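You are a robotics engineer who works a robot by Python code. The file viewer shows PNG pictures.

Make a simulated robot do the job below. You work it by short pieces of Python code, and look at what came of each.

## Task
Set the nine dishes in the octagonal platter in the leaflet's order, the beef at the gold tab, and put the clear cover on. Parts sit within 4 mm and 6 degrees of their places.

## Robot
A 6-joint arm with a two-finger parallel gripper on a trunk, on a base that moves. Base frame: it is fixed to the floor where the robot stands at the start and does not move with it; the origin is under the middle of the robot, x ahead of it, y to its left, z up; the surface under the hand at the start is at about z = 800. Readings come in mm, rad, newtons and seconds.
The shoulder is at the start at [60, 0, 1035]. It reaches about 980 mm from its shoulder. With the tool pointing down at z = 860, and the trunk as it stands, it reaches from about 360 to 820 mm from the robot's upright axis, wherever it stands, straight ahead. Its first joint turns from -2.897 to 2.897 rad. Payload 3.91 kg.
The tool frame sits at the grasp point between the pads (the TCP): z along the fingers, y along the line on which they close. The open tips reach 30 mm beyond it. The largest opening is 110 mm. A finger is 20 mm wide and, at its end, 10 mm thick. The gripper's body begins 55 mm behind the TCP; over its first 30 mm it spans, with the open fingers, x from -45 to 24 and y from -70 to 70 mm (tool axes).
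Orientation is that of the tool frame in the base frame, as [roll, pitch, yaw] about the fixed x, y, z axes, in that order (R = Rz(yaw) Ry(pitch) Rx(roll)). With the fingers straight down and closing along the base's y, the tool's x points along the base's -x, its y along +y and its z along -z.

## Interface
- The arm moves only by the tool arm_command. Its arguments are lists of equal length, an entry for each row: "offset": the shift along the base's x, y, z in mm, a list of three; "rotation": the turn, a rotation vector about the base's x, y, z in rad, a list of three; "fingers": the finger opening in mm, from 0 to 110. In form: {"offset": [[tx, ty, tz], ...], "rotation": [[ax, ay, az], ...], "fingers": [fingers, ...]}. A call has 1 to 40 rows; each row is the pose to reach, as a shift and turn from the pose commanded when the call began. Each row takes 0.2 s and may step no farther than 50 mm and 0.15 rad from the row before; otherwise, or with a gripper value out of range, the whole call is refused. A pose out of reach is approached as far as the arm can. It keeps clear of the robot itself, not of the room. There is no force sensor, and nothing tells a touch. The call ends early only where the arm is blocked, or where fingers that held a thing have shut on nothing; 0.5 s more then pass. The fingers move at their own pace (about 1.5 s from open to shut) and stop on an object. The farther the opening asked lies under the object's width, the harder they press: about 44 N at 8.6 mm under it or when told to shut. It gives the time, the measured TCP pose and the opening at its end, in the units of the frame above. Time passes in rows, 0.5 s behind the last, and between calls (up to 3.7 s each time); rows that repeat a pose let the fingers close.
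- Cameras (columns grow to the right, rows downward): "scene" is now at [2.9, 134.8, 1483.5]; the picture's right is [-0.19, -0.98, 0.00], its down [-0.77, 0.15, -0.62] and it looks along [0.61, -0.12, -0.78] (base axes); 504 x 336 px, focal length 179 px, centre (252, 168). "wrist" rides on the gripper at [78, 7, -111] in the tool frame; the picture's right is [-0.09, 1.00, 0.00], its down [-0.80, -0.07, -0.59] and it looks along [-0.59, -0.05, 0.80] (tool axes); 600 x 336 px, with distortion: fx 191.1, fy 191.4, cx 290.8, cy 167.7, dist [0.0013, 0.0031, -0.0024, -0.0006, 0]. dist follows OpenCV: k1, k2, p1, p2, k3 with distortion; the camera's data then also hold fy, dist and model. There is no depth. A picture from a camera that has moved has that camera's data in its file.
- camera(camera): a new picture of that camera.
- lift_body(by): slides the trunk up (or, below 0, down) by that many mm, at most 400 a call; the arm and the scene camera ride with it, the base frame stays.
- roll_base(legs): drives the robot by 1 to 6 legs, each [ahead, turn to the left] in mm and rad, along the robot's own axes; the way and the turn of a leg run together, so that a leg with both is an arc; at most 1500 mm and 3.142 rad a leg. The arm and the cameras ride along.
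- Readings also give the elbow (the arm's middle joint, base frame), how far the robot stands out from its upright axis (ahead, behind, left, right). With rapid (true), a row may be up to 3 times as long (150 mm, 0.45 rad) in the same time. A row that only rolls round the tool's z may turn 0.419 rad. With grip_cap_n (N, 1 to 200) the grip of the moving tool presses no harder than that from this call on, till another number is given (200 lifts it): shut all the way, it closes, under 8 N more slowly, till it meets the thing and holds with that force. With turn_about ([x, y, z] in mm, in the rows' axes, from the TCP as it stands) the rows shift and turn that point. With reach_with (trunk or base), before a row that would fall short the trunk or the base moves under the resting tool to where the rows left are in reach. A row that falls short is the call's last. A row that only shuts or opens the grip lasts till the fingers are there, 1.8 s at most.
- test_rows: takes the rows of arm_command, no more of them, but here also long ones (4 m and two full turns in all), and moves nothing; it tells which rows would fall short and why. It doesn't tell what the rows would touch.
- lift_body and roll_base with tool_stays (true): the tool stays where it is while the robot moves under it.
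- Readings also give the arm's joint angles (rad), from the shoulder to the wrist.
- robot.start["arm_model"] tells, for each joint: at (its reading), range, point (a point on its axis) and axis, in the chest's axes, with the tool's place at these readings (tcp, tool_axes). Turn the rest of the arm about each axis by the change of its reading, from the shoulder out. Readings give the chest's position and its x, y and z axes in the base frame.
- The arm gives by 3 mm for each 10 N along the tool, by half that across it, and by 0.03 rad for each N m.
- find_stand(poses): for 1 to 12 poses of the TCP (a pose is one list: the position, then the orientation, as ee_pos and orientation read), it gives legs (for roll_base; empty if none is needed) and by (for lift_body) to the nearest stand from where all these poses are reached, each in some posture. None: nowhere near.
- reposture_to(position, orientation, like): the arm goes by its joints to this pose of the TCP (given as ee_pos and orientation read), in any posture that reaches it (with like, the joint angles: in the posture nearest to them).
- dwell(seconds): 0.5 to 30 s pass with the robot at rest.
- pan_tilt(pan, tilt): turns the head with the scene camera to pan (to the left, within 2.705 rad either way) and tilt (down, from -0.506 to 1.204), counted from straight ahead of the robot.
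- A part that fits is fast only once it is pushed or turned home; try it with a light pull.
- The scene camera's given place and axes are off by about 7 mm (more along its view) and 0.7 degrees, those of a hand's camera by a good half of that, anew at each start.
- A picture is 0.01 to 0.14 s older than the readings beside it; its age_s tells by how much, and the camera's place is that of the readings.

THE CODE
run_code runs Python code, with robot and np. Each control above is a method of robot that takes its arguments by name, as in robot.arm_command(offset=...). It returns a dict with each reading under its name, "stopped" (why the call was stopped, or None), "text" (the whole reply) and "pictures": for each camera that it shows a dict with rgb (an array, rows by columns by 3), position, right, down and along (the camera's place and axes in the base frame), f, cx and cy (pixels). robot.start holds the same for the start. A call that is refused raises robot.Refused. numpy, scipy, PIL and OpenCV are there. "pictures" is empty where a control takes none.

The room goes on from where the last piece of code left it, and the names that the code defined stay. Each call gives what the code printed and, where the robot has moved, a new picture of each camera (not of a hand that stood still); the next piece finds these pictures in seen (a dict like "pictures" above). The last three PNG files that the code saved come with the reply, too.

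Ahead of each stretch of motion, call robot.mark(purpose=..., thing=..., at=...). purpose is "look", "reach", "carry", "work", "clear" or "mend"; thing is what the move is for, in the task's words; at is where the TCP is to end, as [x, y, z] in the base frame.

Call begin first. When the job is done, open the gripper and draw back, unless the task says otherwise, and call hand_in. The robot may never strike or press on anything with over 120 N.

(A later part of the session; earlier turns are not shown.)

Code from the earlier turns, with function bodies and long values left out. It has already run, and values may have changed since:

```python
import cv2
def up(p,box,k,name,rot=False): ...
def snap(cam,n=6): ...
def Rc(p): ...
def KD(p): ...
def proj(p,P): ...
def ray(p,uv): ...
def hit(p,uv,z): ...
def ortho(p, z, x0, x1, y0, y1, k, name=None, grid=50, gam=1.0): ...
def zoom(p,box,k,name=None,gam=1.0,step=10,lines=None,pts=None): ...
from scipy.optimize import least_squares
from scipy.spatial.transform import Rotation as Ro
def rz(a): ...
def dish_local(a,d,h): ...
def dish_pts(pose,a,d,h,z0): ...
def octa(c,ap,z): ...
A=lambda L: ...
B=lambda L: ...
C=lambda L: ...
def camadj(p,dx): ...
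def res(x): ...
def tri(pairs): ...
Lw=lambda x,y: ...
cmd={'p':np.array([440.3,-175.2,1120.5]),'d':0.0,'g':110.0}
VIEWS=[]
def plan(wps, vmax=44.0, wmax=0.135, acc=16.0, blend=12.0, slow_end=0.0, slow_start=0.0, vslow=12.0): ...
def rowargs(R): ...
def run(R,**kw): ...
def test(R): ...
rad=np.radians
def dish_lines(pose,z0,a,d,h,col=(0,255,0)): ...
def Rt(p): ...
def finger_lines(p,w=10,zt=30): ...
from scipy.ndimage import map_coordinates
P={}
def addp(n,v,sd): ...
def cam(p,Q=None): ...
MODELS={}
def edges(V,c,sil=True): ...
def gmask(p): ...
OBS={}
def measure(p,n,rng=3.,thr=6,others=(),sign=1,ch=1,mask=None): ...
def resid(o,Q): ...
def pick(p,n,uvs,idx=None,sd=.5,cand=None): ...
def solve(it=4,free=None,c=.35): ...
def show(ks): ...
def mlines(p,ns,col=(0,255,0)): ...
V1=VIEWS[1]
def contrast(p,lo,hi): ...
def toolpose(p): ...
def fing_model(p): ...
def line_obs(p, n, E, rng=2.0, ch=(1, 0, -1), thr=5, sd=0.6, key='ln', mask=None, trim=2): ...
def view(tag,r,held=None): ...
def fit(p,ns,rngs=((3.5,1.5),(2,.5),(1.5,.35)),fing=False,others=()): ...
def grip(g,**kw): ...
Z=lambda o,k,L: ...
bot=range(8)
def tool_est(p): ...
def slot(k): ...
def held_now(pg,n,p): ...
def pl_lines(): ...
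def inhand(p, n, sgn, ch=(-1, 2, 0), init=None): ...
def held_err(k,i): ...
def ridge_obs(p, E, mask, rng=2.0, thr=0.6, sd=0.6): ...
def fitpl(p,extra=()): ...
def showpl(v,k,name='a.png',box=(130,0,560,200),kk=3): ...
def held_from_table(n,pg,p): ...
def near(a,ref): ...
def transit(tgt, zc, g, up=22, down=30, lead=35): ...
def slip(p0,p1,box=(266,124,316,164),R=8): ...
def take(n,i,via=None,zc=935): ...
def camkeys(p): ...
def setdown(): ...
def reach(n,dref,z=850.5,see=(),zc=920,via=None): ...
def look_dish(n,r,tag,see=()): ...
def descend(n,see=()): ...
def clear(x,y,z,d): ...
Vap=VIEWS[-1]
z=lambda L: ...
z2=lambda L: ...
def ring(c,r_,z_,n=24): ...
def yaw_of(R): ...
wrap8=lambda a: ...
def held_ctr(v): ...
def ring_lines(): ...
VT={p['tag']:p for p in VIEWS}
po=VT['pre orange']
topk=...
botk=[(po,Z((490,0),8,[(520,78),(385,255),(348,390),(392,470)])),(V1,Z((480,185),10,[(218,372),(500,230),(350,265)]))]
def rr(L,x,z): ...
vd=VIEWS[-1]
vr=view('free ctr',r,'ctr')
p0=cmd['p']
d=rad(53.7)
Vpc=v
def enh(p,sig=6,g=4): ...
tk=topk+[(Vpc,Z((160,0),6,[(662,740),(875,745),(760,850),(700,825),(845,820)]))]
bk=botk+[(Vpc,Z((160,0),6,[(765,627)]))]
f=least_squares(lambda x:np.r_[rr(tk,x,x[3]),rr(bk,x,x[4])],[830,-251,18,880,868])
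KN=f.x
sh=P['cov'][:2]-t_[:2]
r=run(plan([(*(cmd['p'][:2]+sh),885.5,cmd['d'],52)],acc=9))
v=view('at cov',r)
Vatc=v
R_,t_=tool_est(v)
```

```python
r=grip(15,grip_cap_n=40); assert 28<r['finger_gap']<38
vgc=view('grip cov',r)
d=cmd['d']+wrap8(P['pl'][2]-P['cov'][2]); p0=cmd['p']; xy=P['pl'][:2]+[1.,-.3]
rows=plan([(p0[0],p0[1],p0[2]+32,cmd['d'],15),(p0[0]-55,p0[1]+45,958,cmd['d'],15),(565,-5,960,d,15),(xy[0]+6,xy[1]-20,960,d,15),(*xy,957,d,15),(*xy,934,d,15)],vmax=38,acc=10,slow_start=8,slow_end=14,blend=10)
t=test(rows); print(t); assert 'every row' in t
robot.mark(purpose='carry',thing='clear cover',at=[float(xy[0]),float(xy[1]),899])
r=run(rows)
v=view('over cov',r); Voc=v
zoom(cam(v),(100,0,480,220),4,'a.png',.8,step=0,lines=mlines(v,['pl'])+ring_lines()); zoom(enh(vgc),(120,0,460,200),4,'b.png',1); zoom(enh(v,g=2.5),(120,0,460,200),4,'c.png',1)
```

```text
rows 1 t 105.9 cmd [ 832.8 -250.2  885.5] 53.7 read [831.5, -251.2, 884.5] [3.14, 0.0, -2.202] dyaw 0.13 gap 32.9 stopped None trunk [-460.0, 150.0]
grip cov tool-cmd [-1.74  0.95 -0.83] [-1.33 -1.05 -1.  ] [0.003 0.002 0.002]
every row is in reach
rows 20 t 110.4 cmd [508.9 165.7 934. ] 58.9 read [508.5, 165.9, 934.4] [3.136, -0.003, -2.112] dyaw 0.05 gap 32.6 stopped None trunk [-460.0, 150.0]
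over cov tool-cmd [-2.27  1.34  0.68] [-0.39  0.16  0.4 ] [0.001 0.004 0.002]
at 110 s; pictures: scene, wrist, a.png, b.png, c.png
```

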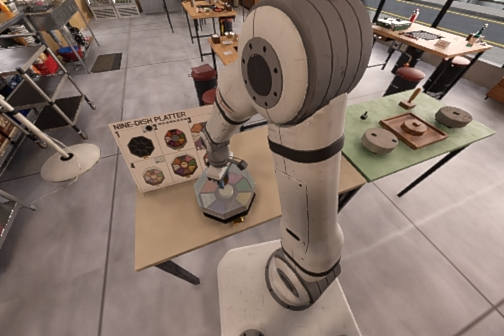

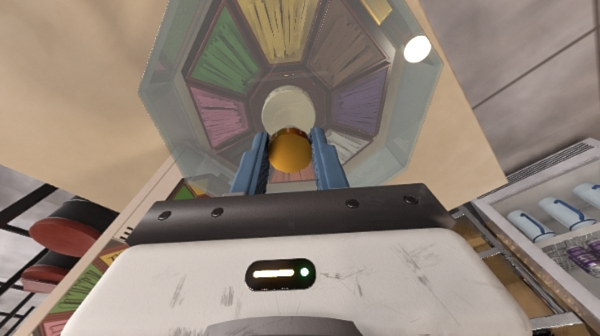

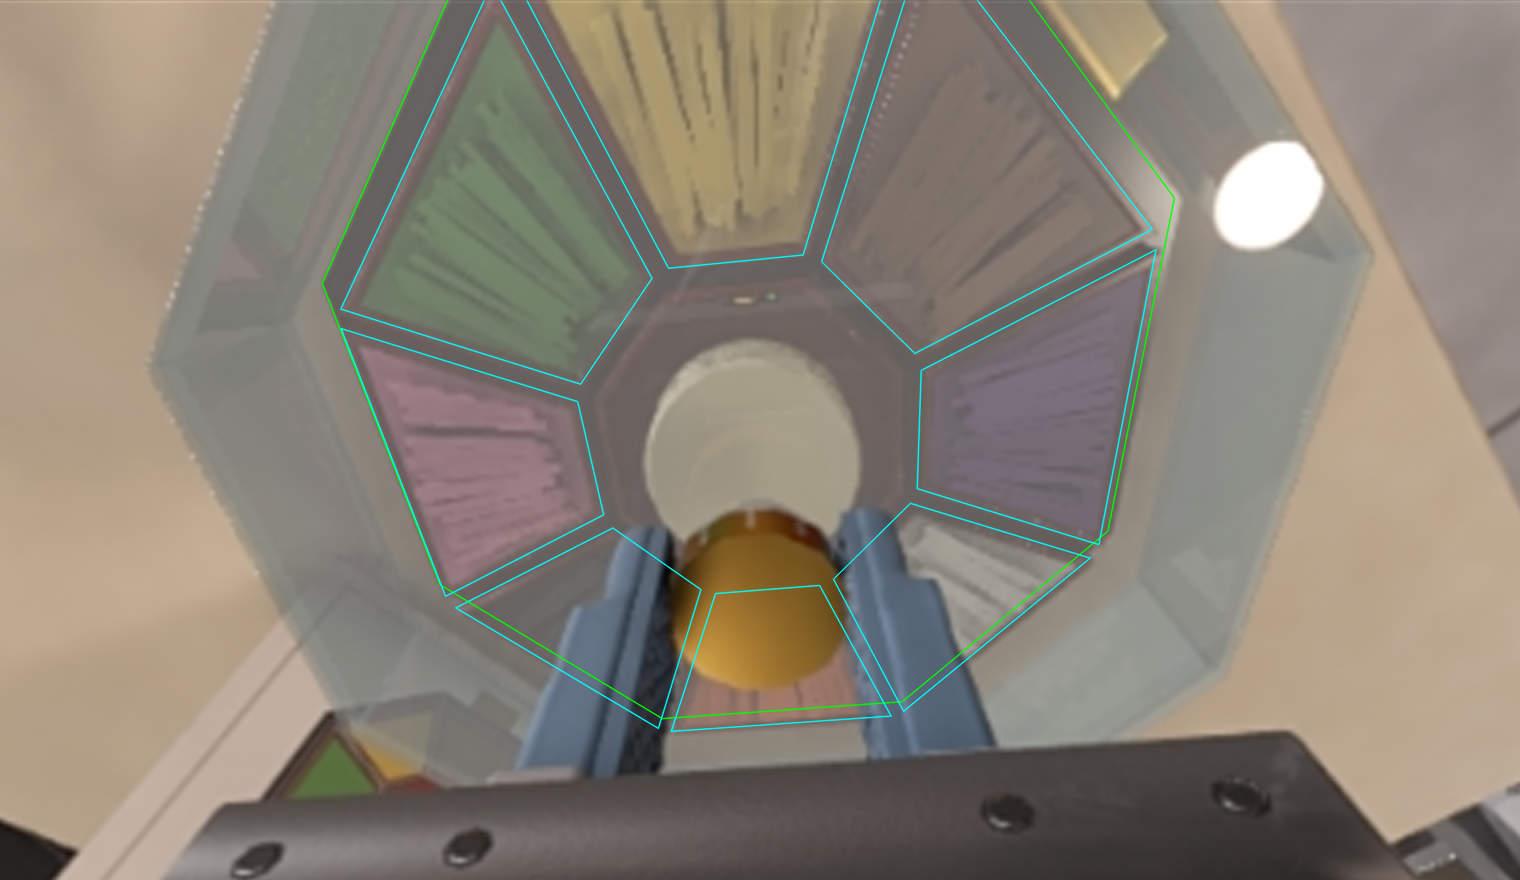

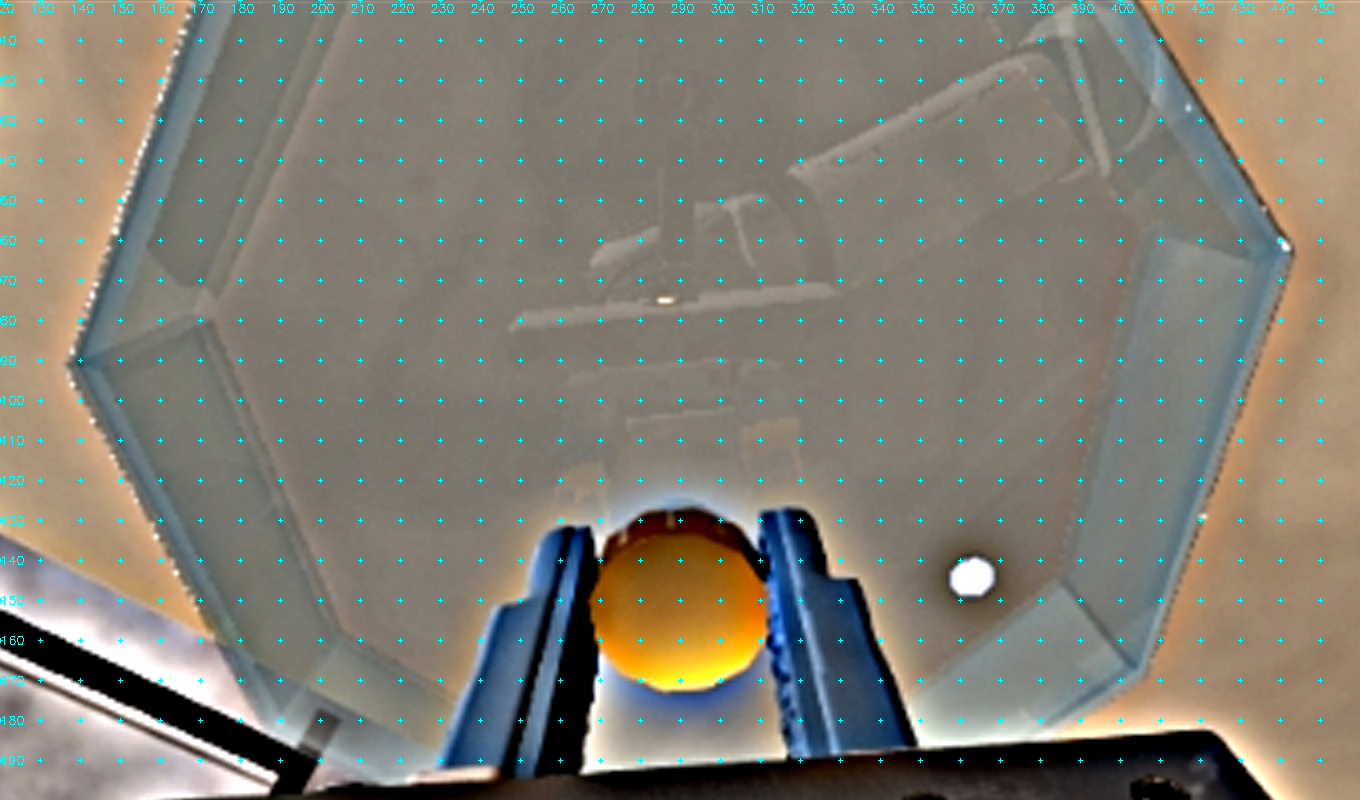

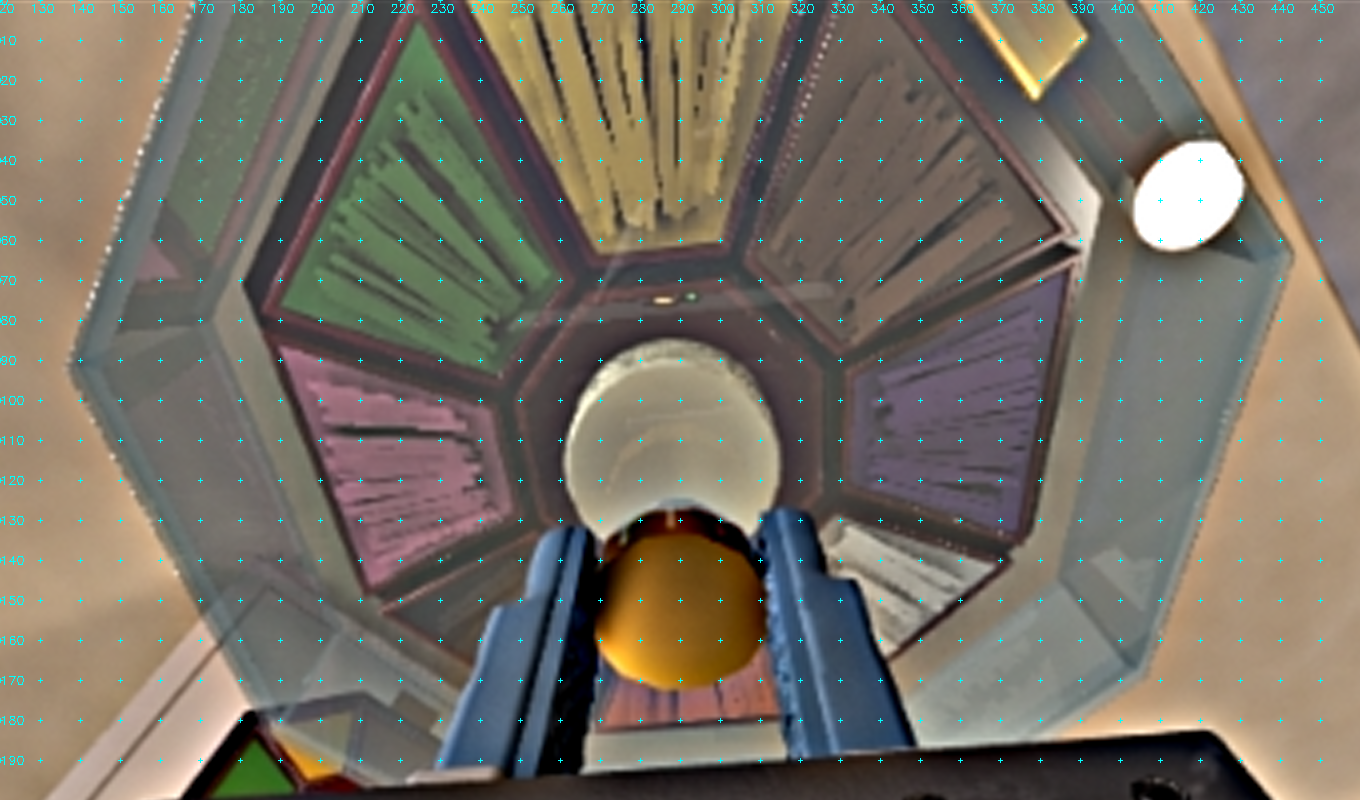

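```python
def covtool(p):
    # cover's top outline in the tool frame, level assumed
    k='cv:'+p['tag']; R,t=tool_est(p); addp(k,[0,0,rad(-.3)],[5,5,.1]); F=np.diag([-1,1,-1.])
    MODELS[k]=([k],lambda Q:(np.r_[octa(Q[k],P['covd'][0],-CZ),octa(Q[k],P['covd'][0],-CZ+P['covd'][1])]@F)@TILT.T@R.T+t)
    m=gmask(p); m[150:,:300]=1
    for rng,c in((3,1.5),(1.5,.4)): measure(p,k,rng,thr=5,ch=0,mask=m); solve(2,free=[k],c=c)
    o=OBS.pop((p['tag'],k)); print(k,P[k][:2],np.degrees(P[k][2]).round(2),len(o['i']),np.median(np.abs(resid(o,P))).round(2)); return k
R_,t_=tool_est(Vatc); CZ=t_[2]-P['zt'][0]; TILT=R_.T@rz(yaw_of(R_))@np.diag([-1,1,-1.]); print(CZ,Ro.from_matrix(TILT).as_rotvec())
covtool(Vatc); covtool(vgc)
MODELS['ringo']=(['pl','zt'],lambda Q:np.r_[octa(Q['pl'],101.5,Q['zt'][0]+22),octa(Q['pl'],101.5,Q['zt'][0]+37.8)])
def register(p,ref):
    c=P['pl']; ims=[]; ms=[]
    for q in(ref,p):
        a=ortho(cam(q),838.5,c[0]-110,c[0]+110,c[1]-110,c[1]+110,2,grid=0).astype(np.float32); g=a.mean(2); g=cv2.GaussianBlur(g,(0,0),1.5)-cv2.GaussianBlur(g,(0,0),8); ims.append(g)
        qq=dict(cam(q)); mm=1-gmask({**q,'held':None}); mm[:4]=0; qq['rgbf']=np.repeat(mm[...,None]*255.,3,2).astype(np.float32); ms.append(ortho(qq,838.5,c[0]-110,c[0]+110,c[1]-110,c[1]+110,2,grid=0)[...,0]>250)
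    yy,xx=np.mgrid[:ims[0].shape[0],:ims[0].shape[1]]; rr_=np.hypot(xx-220,yy-220)/2; m=cv2.erode((ms[0]&ms[1]).astype(np.uint8),np.ones((15,15),np.uint8))*((rr_>56)&(rr_<98))
    cc_,Wm=cv2.findTransformECC(ims[0],ims[1],np.eye(2,3,dtype=np.float32),cv2.MOTION_EUCLIDEAN,(3,100,1e-5),m.astype(np.uint8),1); dpx=Wm@[220,220,1]-[220,220]
    print('register',ref['tag'],'platter seen shifted by',(-dpx[::-1]/2).round(2),'deg',np.degrees(-Wm[1,0]).round(2),round(cc_,2)); return -dpx[::-1]/2
def cov_err(v):
    fitpl(v)
    for rng in(2,1.5): measure(v,'ringo',rng,thr=8,others=['pl'],mask=gmask(v)); solve(2)
    show(['pl','v:'+v['tag']]); rs=[register(v,VT[t]) for t in('lip ctr','down ctr','lip purple','lip pink')]
    k=covtool(v); V=MODELS[k][1](P); c=V[:8].mean(0); u=V[0]+V[7]-2*c; da=wrap8(P['pl'][2]-np.arctan2(u[1],u[0])); sh=P['pl'][:2]-c[:2]
    print('cover',c,'shift',sh,'by texture',sh+np.mean(rs,0),'turn',np.degrees(da).round(2),'rim over table',(V[:8,2]-P['zt'][0]).round(1))
    zoom(cam(v),(100,0,480,220),4,'a.png',.8,step=0,lines=mlines(v,['pl'])+ring_lines()+mlines(v,[k],(255,255,0))); return sh,da,c[2]
VT={p['tag']:p for p in VIEWS}
err=cov_err(v)
```

```text
82.57030094966694 [ 0.005 -0.     0.   ]
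cv:at cov [-0.055 -0.13 ] -0.42 129 0.14
cv:grip cov [0.078 0.644] -0.44 130 0.17
{('pl',): (32, 0.13)}
pl [507.89 166.04  -2.9 ] -166.37 deg sd [0.17  0.159 0.001]
v:over cov [-0.47 -0.84  1.24  0.   -0.   -0.  ]  sd [0.426 0.451 0.288 0.001 0.001 0.002]
register lip ctr platter seen shifted by [-0.19  0.29] deg -0.07 0.88
register down ctr platter seen shifted by [-0.31 -0.32] deg -0.12 0.87
register lip purple platter seen shifted by [-2.45  1.05] deg -0.16 0.65
register lip pink platter seen shifted by [ 0.78 -0.54] deg 0.66 0.37
cv:over cov [0.164 0.582] -0.41 134 0.17
cover [506.675 166.994 850.549] shift [ 1.211 -0.951] by texture [ 0.667 -0.829] turn -0.03 rim over table [48.6 48.6 48.8 49.  49.1 49.1 48.9 48.7]
at 110 s; pictures: a.png
```

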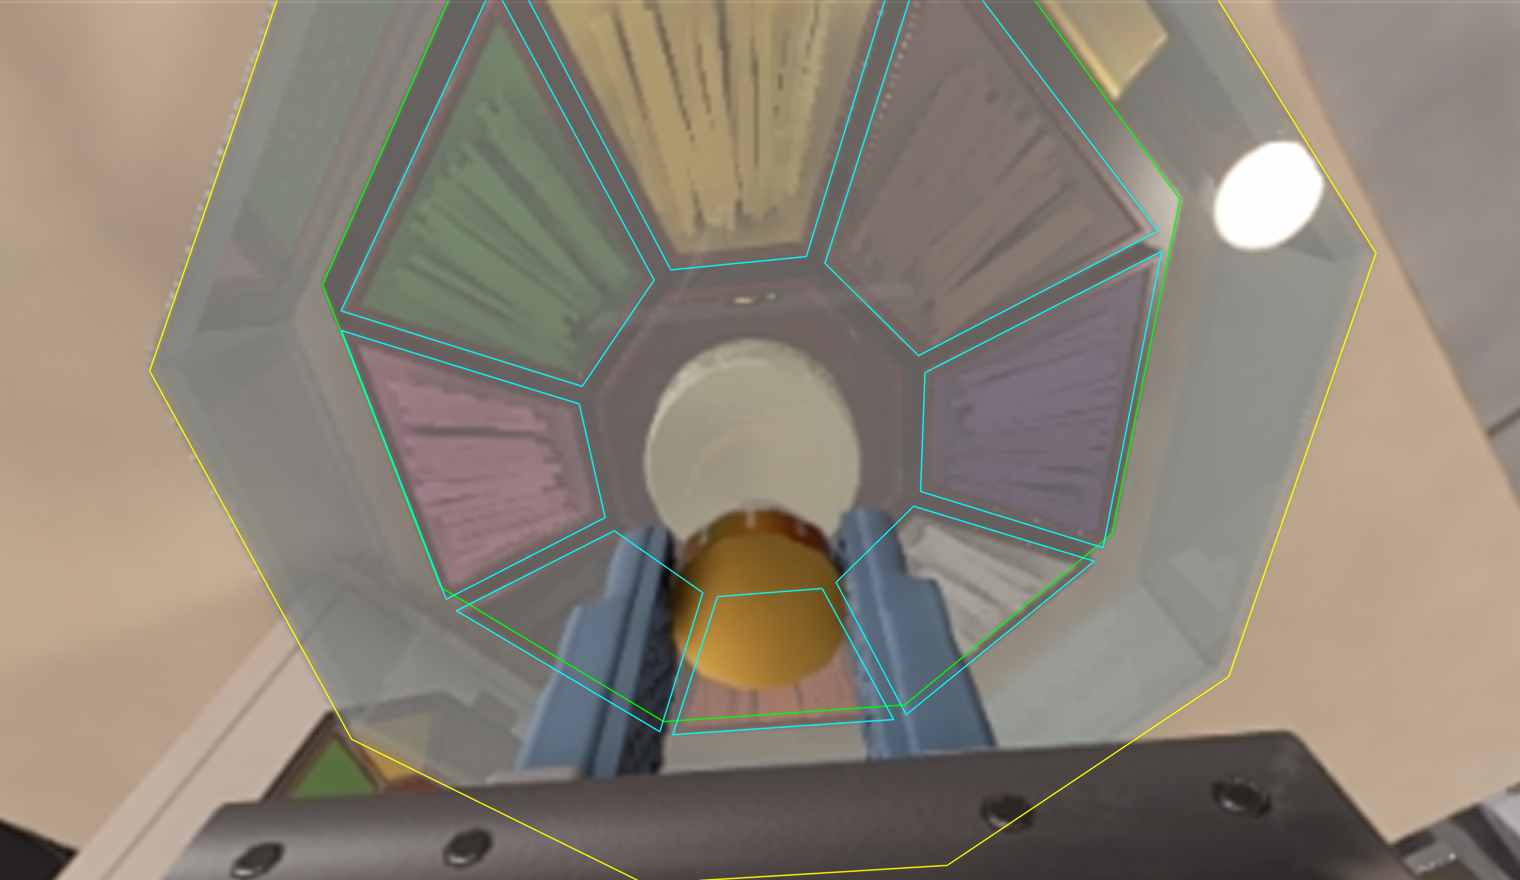

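```python
p0=cmd['p']; xy=p0[:2]+[1.0,-.9]
r=run(plan([(*xy,p0[2]-4,cmd['d'],15),(*xy,912,cmd['d'],15)],acc=5,blend=1))
v=view('lip cov',r); err=cov_err(v)
```

```text
rows 4 t 111.6 cmd [509.9 164.8 912. ] 58.9 read [510.6, 163.5, 911.8] [3.136, -0.005, -2.112] dyaw 0.05 gap 32.6 stopped None trunk [-460.0, 150.0]
lip cov tool-cmd [-1.15  0.64 -1.64] [ 0.71 -1.34 -0.2 ] [0.002 0.006 0.003]
{}
pl [507.86 166.06  -2.9 ] -166.37 deg sd [0.168 0.159 0.001]
v:lip cov [-0.48 -0.24  0.05  0.   -0.   -0.  ]  sd [0.41  0.417 0.591 0.002 0.001 0.002]
register lip ctr platter seen shifted by [-0.28  0.28] deg -0.04 0.88
register down ctr platter seen shifted by [-0.27 -0.38] deg -0.15 0.89
register lip purple platter seen shifted by [-2.45  1.02] deg -0.18 0.64
register lip pink platter seen shifted by [ 1.85 -1.76] deg -0.28 0.35
cv:lip cov [0.13  0.604] -0.41 133 0.18
cover [508.542 165.297 827.566] shift [-0.68   0.758] by texture [-0.968  0.547] turn -0.05 rim over table [25.7 25.8 26.  26.  26.  25.9 25.7 25.7]
at 112 s; pictures: scene, wrist, a.png
```

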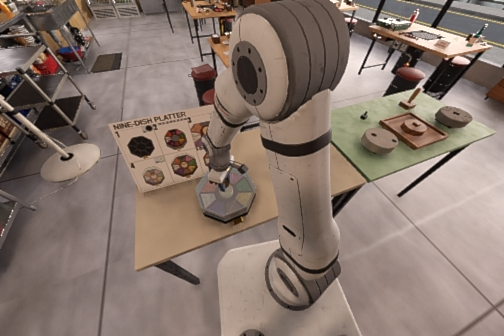

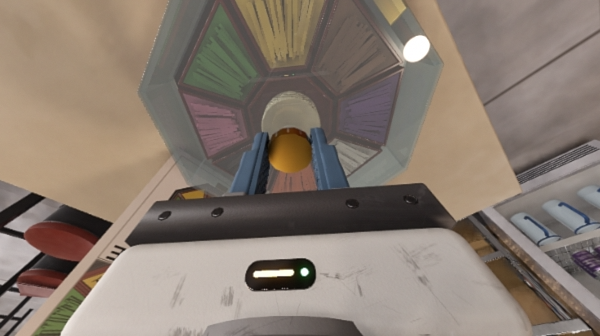

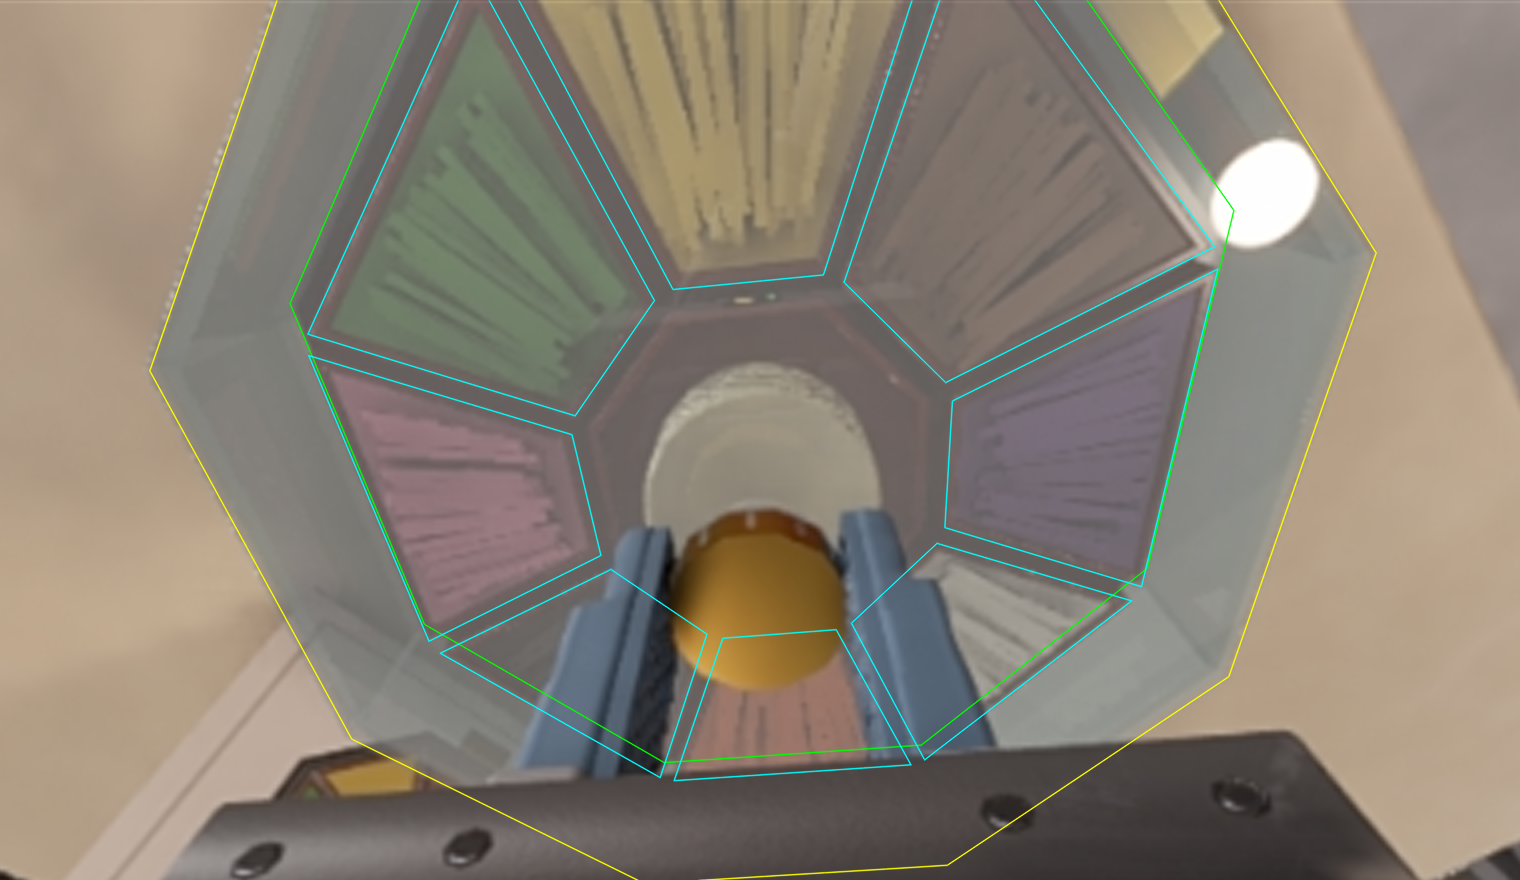

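```python
p0=cmd['p']; xy=p0[:2]+[-.7,.6]
robot.mark(purpose='work',thing='clear cover',at=[float(xy[0]),float(xy[1]),899])
r=run([(*xy,911,cmd['d'],15),(*xy,909,cmd['d'],15),(*xy,906,cmd['d'],15),(*xy,902.5,cmd['d'],15),(*xy,899.5,cmd['d'],15),(*xy,897,cmd['d'],15)])
v=view('down cov',r); Vdc=v; err=cov_err(v)
def locate(p,ref,z=838.5):
    # camera shift that best matches the food texture of a reference view
    c=P['pl']; g=np.mgrid[-100:100:1.,-100:100:1.].reshape(2,-1).T; g=g[(np.hypot(*g.T)>42)&(np.hypot(*g.T)<99)]; X=np.c_[g+c[:2],np.full(len(g),z)]
    def hp(q): a=q['rgbf'].mean(2); return cv2.GaussianBlur(a,(0,0),.9)-cv2.GaussianBlur(a,(0,0),4)
    ok=np.ones(len(X),bool)
    for q in(ref,p):
        m=cv2.dilate(gmask({**q,'held':None}),np.ones((9,9),np.uint8)); m[120:,262:320]=1; uv=proj(cam(q),X); ok&=(uv[:,1]>6)&(map_coordinates(m,uv[:,::-1].T,order=0,cval=1)==0)
    X=X[ok]; a=map_coordinates(hp(ref),proj(cam(ref),X)[:,::-1].T,order=1); a/=a.std(); I=hp(p); q=cam(p)
    def f(x): b=map_coordinates(I,proj(q,X-x)[:,::-1].T,order=1); return b/b.std()-a
    s_=least_squares(f,np.full(3,.1),diff_step=None,x_scale=1.,jac=lambda x:np.stack([(f(x+e*.2)-f(x-e*.2))/.4 for e in np.eye(3)],1)); t=tool_est(p)[1]+s_.x
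    print(p['tag'],'vs',ref['tag'],'tool',t.round(2),'rim over table',(t[2]-CZ-P['zt'][0]).round(2),'corr',round(1-np.mean(s_.fun**2)/2,2))
VT={p['tag']:p for p in VIEWS}
for t in('over cov','lip cov','down cov'):
    for rf in('lip ctr','down ctr'): locate(VT[t],VT[rf])
```

```text
rows 6 t 113.0 cmd [509.2 165.4 897. ] 58.9 read [507.2, 164.0, 901.5] [3.138, -0.003, -2.112] dyaw 0.05 gap 32.6 stopped None trunk [-460.0, 150.0]
down cov tool-cmd [-1.01  0.22  3.1 ] [-1.99 -1.44  4.5 ] [0.002 0.003 0.004]
{}
pl [507.87 166.05  -2.9 ] -166.37 deg sd [0.166 0.158 0.001]
v:down cov [ 0.17  0.04 -0.03  0.    0.   -0.  ]  sd [0.403 0.414 0.553 0.002 0.001 0.002]
register lip ctr platter seen shifted by [0.15 0.33] deg -0.01 0.87
register down ctr platter seen shifted by [ 0.05 -0.31] deg -0.08 0.9
register lip purple platter seen shifted by [-2.    1.05] deg -0.17 0.66
Traceback (most recent call last):
  File "code47", line 4, in <module>
    v=view('down cov',r); Vdc=v; err=cov_err(v)
                                     ~~~~~~~^^^
  File "code45", line 22, in cov_err
    show(['pl','v:'+v['tag']]); rs=[register(v,VT[t]) for t in('lip ctr','down ctr','lip purple','lip pink')]
                                    ~~~~~~~~^^^^^^^^^
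  File "code45", line 17, in register
    cc_,Wm=cv2.findTransformECC(ims[0],ims[1],np.eye(2,3,dtype=np.float32),cv2.MOTION_EUCLIDEAN,(3,100,1e-5),m.astype(np.uint8),1); dpx=Wm@[220,220,1]-[220,220]
           ~~~~~~~~~~~~~~~~~~~~^^^^^^^^^^^^^^^^^^^^^^^^^^^^^^^^^^^^^^^^^^^^^^^^^^^^^^^^^^^^^^^^^^^^^^^^^^^^^^^^^^^^^^^^^^^^^^^^^^^
cv2.error: OpenCV(4.12.0) /io/opencv/modules/video/src/ecc.cpp:589: error: (-7:Iterations do not converge) The algorithm stopped before its convergence. The correlation is going to be minimized. Images may be uncorrelated or non-overlapped in function 'findTransformECC'
at 113 s; pictures: scene, wrist
```

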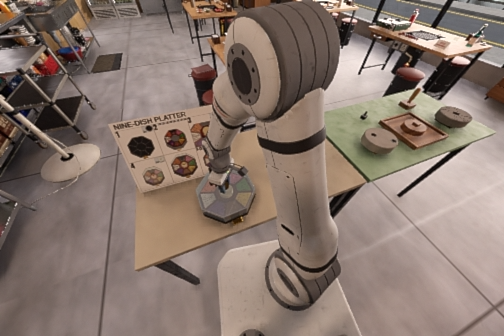

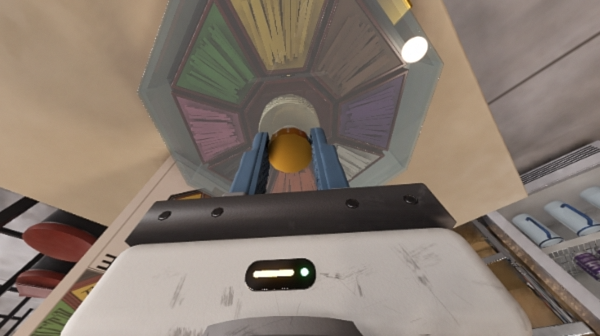

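```python
def locate(p,ref,z=838.5):
    c=P['pl']; g=np.mgrid[-100:100:1.,-100:100:1.].reshape(2,-1).T; g=g[(np.hypot(*g.T)>42)&(np.hypot(*g.T)<99)]; X=np.c_[g+c[:2],np.full(len(g),z)]
    def hp(q): a=q['rgbf'].mean(2); return cv2.GaussianBlur(a,(0,0),.9)-cv2.GaussianBlur(a,(0,0),4)
    ok=np.ones(len(X),bool)
    for q in(ref,p):
        m=cv2.dilate(gmask({**q,'held':None}),np.ones((9,9),np.uint8)); m[120:,262:320]=1; uv=proj(cam(q),X); ok&=(uv[:,1]>6)&(map_coordinates(m,uv[:,::-1].T,order=0,cval=1)==0)
    X=X[ok]; a=map_coordinates(hp(ref),proj(cam(ref),X)[:,::-1].T,order=1); a/=a.std(); I=hp(p); q=cam(p)
    def f(x): b=map_coordinates(I,proj(q,X-x)[:,::-1].T,order=1).astype(float); return b/b.std()-a
    s_=least_squares(f,np.full(3,.1),jac=lambda x:np.stack([(f(x+e*.2)-f(x-e*.2))/.4 for e in np.eye(3)],1)); t=tool_est(p)[1]+s_.x
    print(p['tag'],'vs',ref['tag'],'tool',t.round(2),'rim over table',(t[2]-CZ-P['zt'][0]).round(2),'corr',round(1-np.mean(s_.fun**2)/2,2))
VT={p['tag']:p for p in VIEWS}
for t in('over cov','lip cov','down cov'):
    for rf in('lip ctr','down ctr'): locate(VT[t],VT[rf])
k=covtool(v); V=MODELS[k][1](P); c=V[:8].mean(0); u=V[0]+V[7]-2*c
print('cover',c,'off',c[:2]-P['pl'][:2],'deg',np.degrees(wrap8(P['pl'][2]-np.arctan2(u[1],u[0]))),'rim',(V[:8,2]-P['zt'][0]).round(1)); show(['pld','lipd'])
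zoom(enh(v,g=2.5),(120,0,460,200),4,'a.png',1,step=0); zoom(cam(v),(120,0,460,200),4,'b.png',.8,step=0,lines=mlines(v,['pl'])+ring_lines()+mlines(v,[k],(255,255,0)))
S3=snap('scene',8); zoom(S3,(180,155,275,235),10,'c.png',.7,step=0)
```

```text
over cov vs lip ctr tool [507.44 166.59 932.58] rim over table 48.3 corr 0.88
over cov vs down ctr tool [507.15 166.51 934.68] rim over table 50.41 corr 0.83
lip cov vs lip ctr tool [509.36 164.71 910.21] rim over table 25.94 corr 0.87
lip cov vs down ctr tool [509.15 164.69 911.76] rim over table 27.49 corr 0.86
down cov vs lip ctr tool [507.82 165.44 900.42] rim over table 16.14 corr 0.86
down cov vs down ctr tool [507.62 165.46 901.84] rim over table 17.56 corr 0.88
cv:down cov [0.158 0.576] -0.46 130 0.15
cover [507.675 166.247 817.574] off [-0.195  0.194] deg -0.07741878813907274 rim [15.9 15.8 15.8 15.8 15.8 15.9 16.  16. ]
pld [113.63  15.45]  sd [0.146 0.306]
lipd [106.85 102.42  23.08]  sd [0.222 0.224 0.306]
at 113 s; pictures: a.png, b.png, c.png
```

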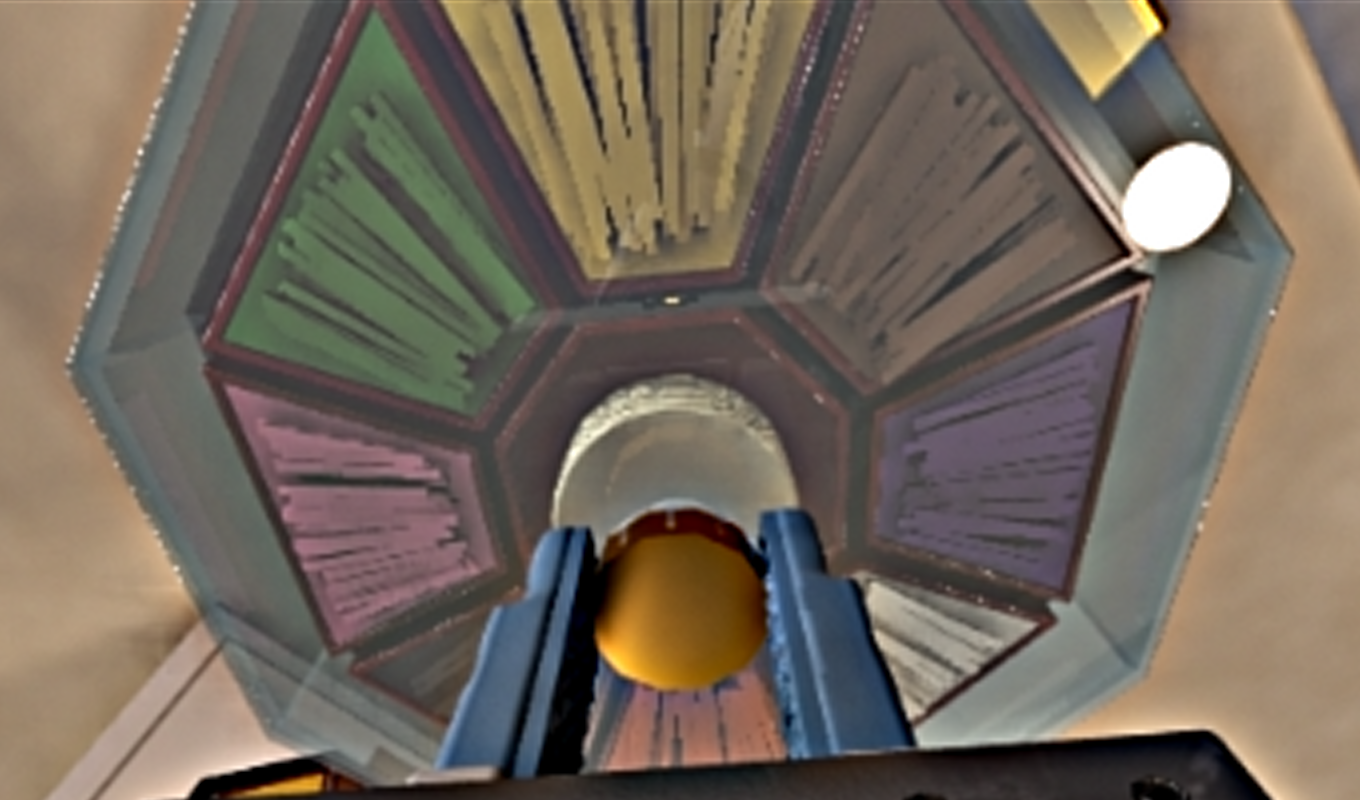

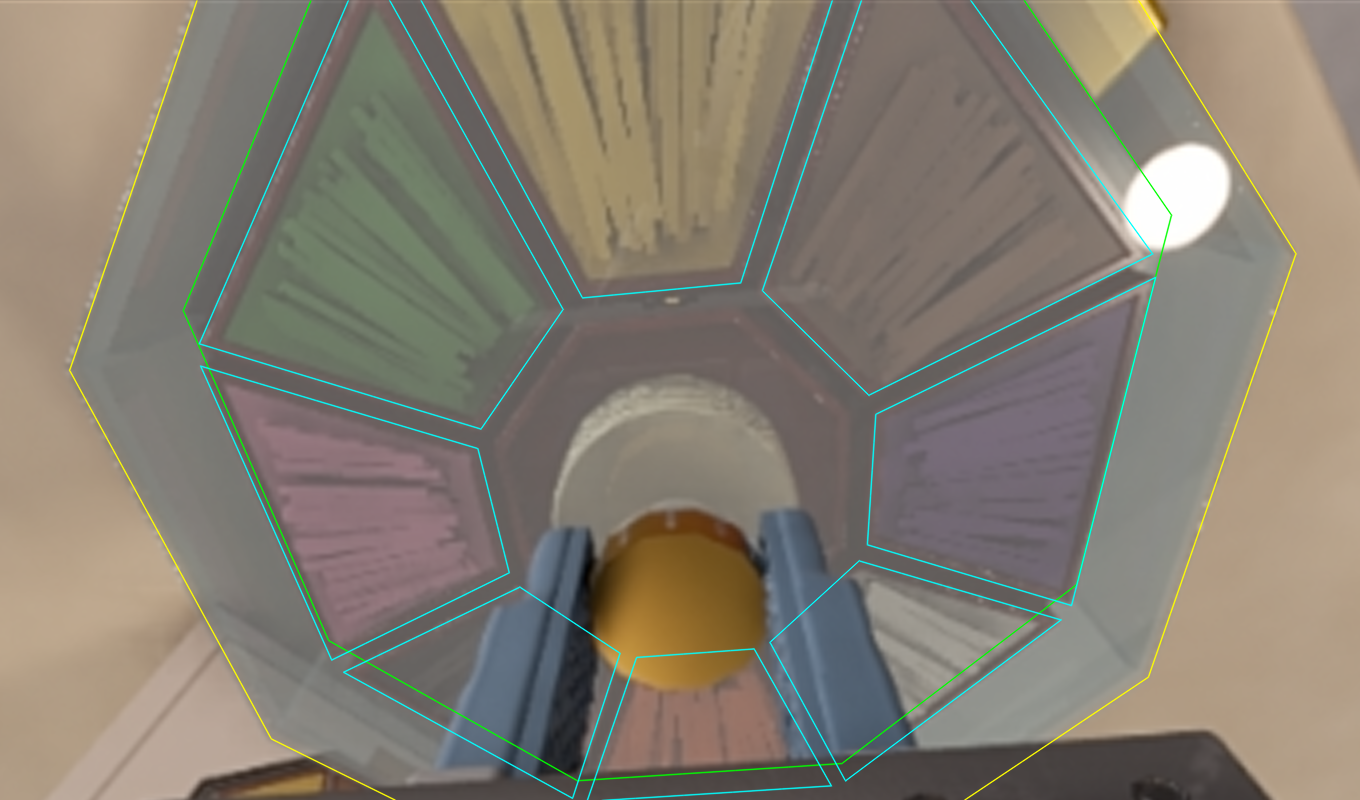

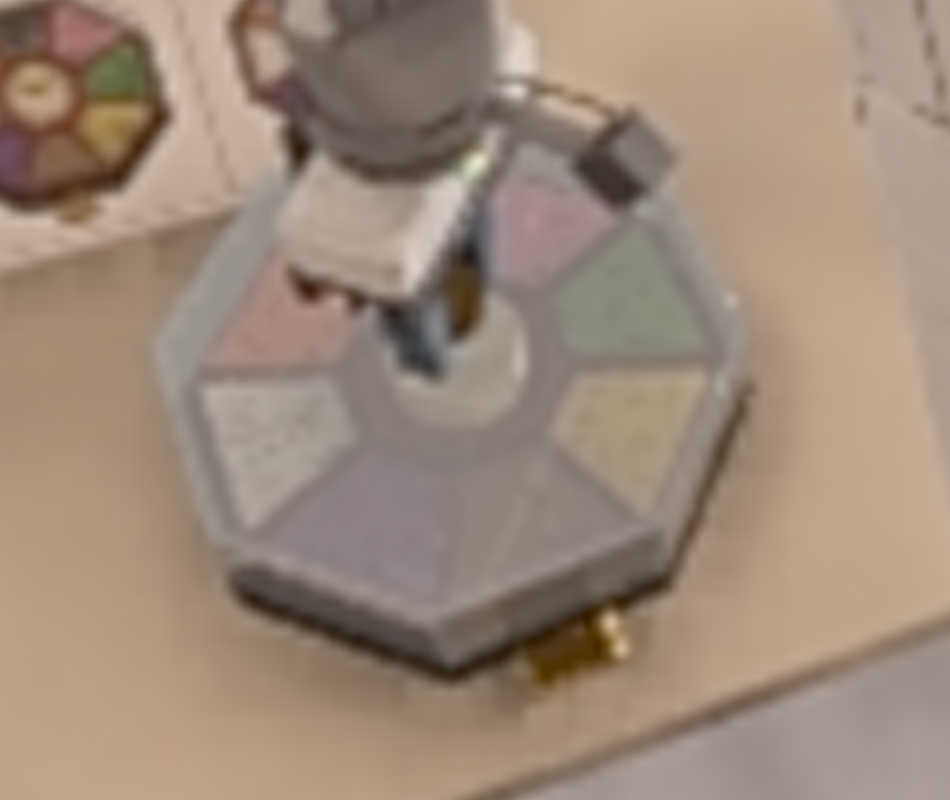

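```python
p0=cmd['p'].copy(); d=cmd['d']
robot.mark(purpose='clear',thing='clear cover',at=[float(p0[0]),float(p0[1]),1040])
r=run([(p0[0],p0[1],900.5,d,15),(p0[0],p0[1],900.5,d,58)])
r=run(plan([(p0[0],p0[1],1040,d,100)]))
v=view('end',r)
addp('cov2',np.r_[P['pl'],16],[10,10,.2,20]); MODELS['cov2']=(['cov2'],lambda Q:np.r_[octa(Q['cov2'],P['covd'][0],P['zt'][0]+Q['cov2'][3]),octa(Q['cov2'],P['covd'][0],P['zt'][0]+Q['cov2'][3]+P['covd'][1])])
for rng in(2.5,1.5): measure(v,'cov2',rng,thr=5,ch=0); solve(3,free=['cov2'])
show(['cov2','pl'])
zoom(cam(v),(180,0,400,170),6,'a.png',.8,step=0,lines=ring_lines()+mlines(v,['cov2'],(255,255,0)))
S4=snap('scene',8); zoom(S4,(100,95,290,240),6,'b.png',.8,step=0)
```

```text
rows 2 t 113.8 cmd [509.2 165.4 900.5] 58.9 read [508.7, 165.9, 900.6] [3.138, -0.003, -2.112] dyaw 0.05 gap 57.8 stopped None trunk [-460.0, 150.0]
rows 6 t 115.4 cmd [ 509.2  165.4 1040. ] 58.9 read [507.3, 164.5, 1041.6] [3.142, 0.004, -2.109] dyaw 0.23 gap 100.2 stopped None trunk [-460.0, 150.0]
end tool-cmd [-2.72  0.36 -0.51] [-1.89 -0.94  1.6 ] [ 0.006 -0.002  0.003]
cov2 [506.63 165.47  -2.9   16.2 ] -165.96 deg sd [0.136 0.154 0.004 0.339]
pl [507.87 166.05  -2.9 ] -166.37 deg sd [0.166 0.158 0.001]
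at 115 s; pictures: scene, wrist, a.png, b.png
```

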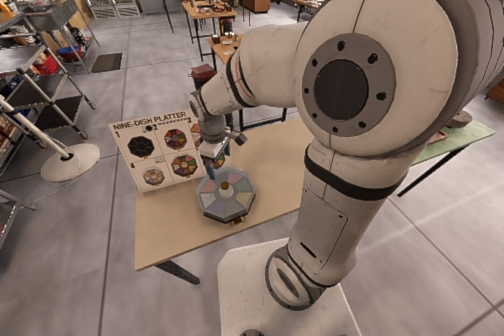

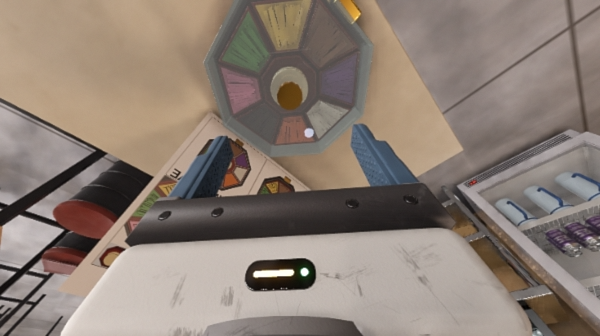

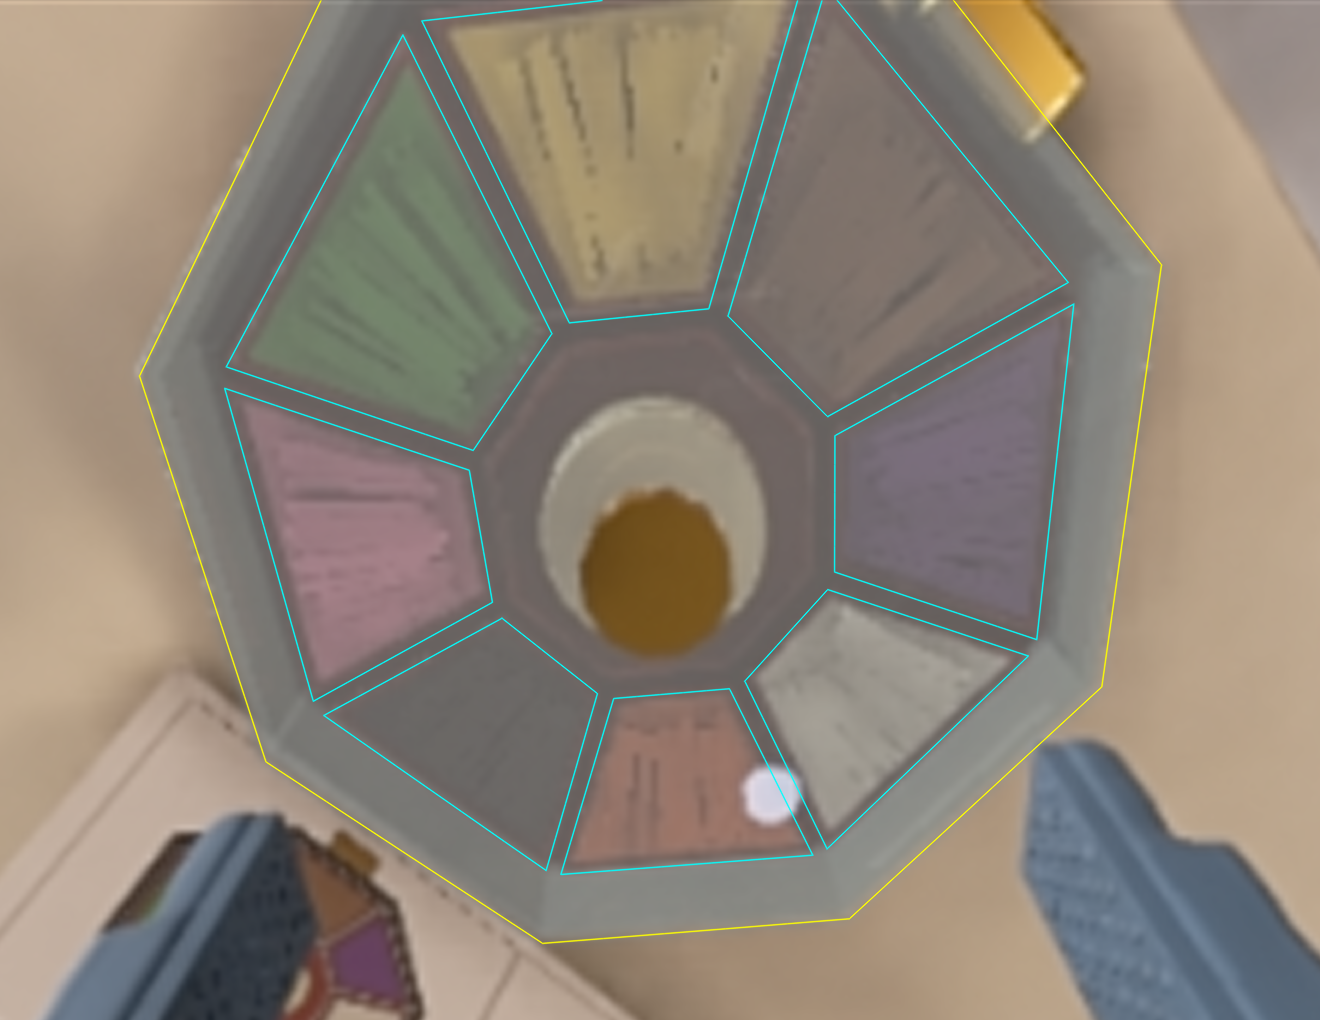

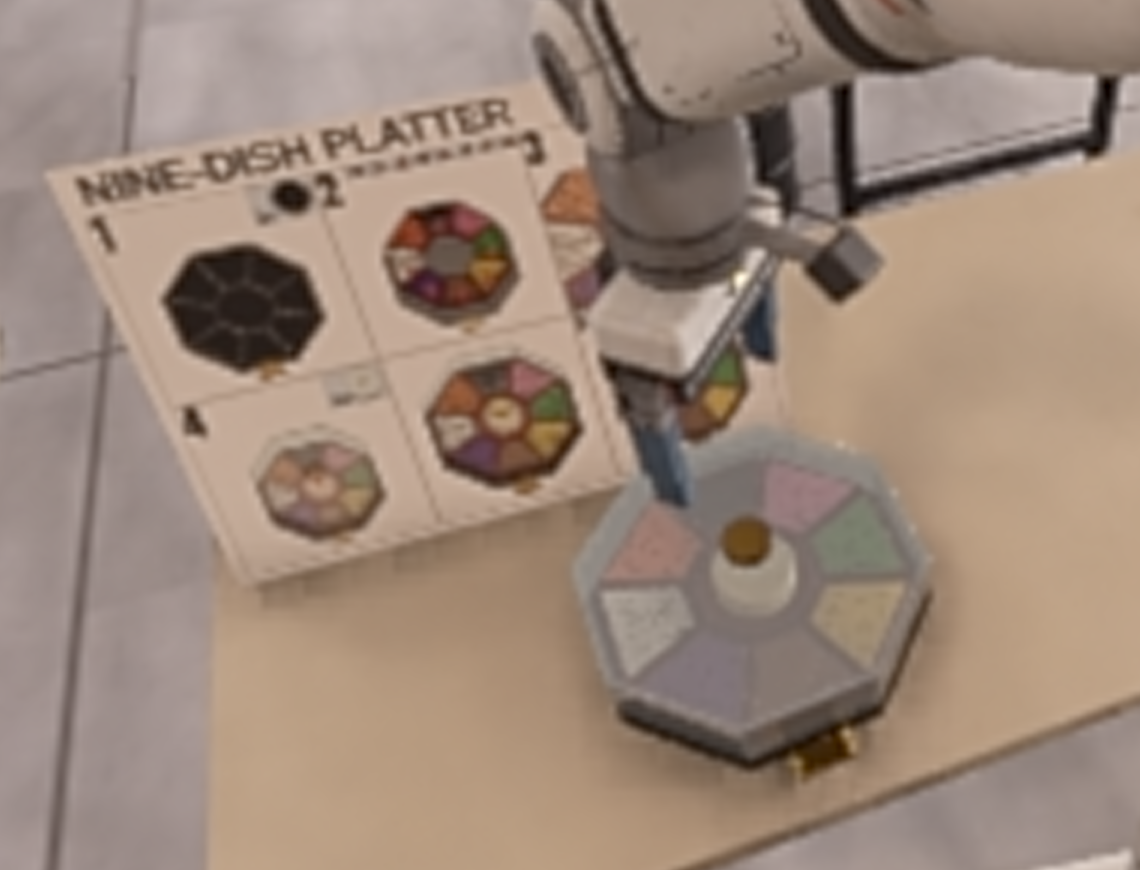

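Request:
hand_in()

```text
Handed in.
```

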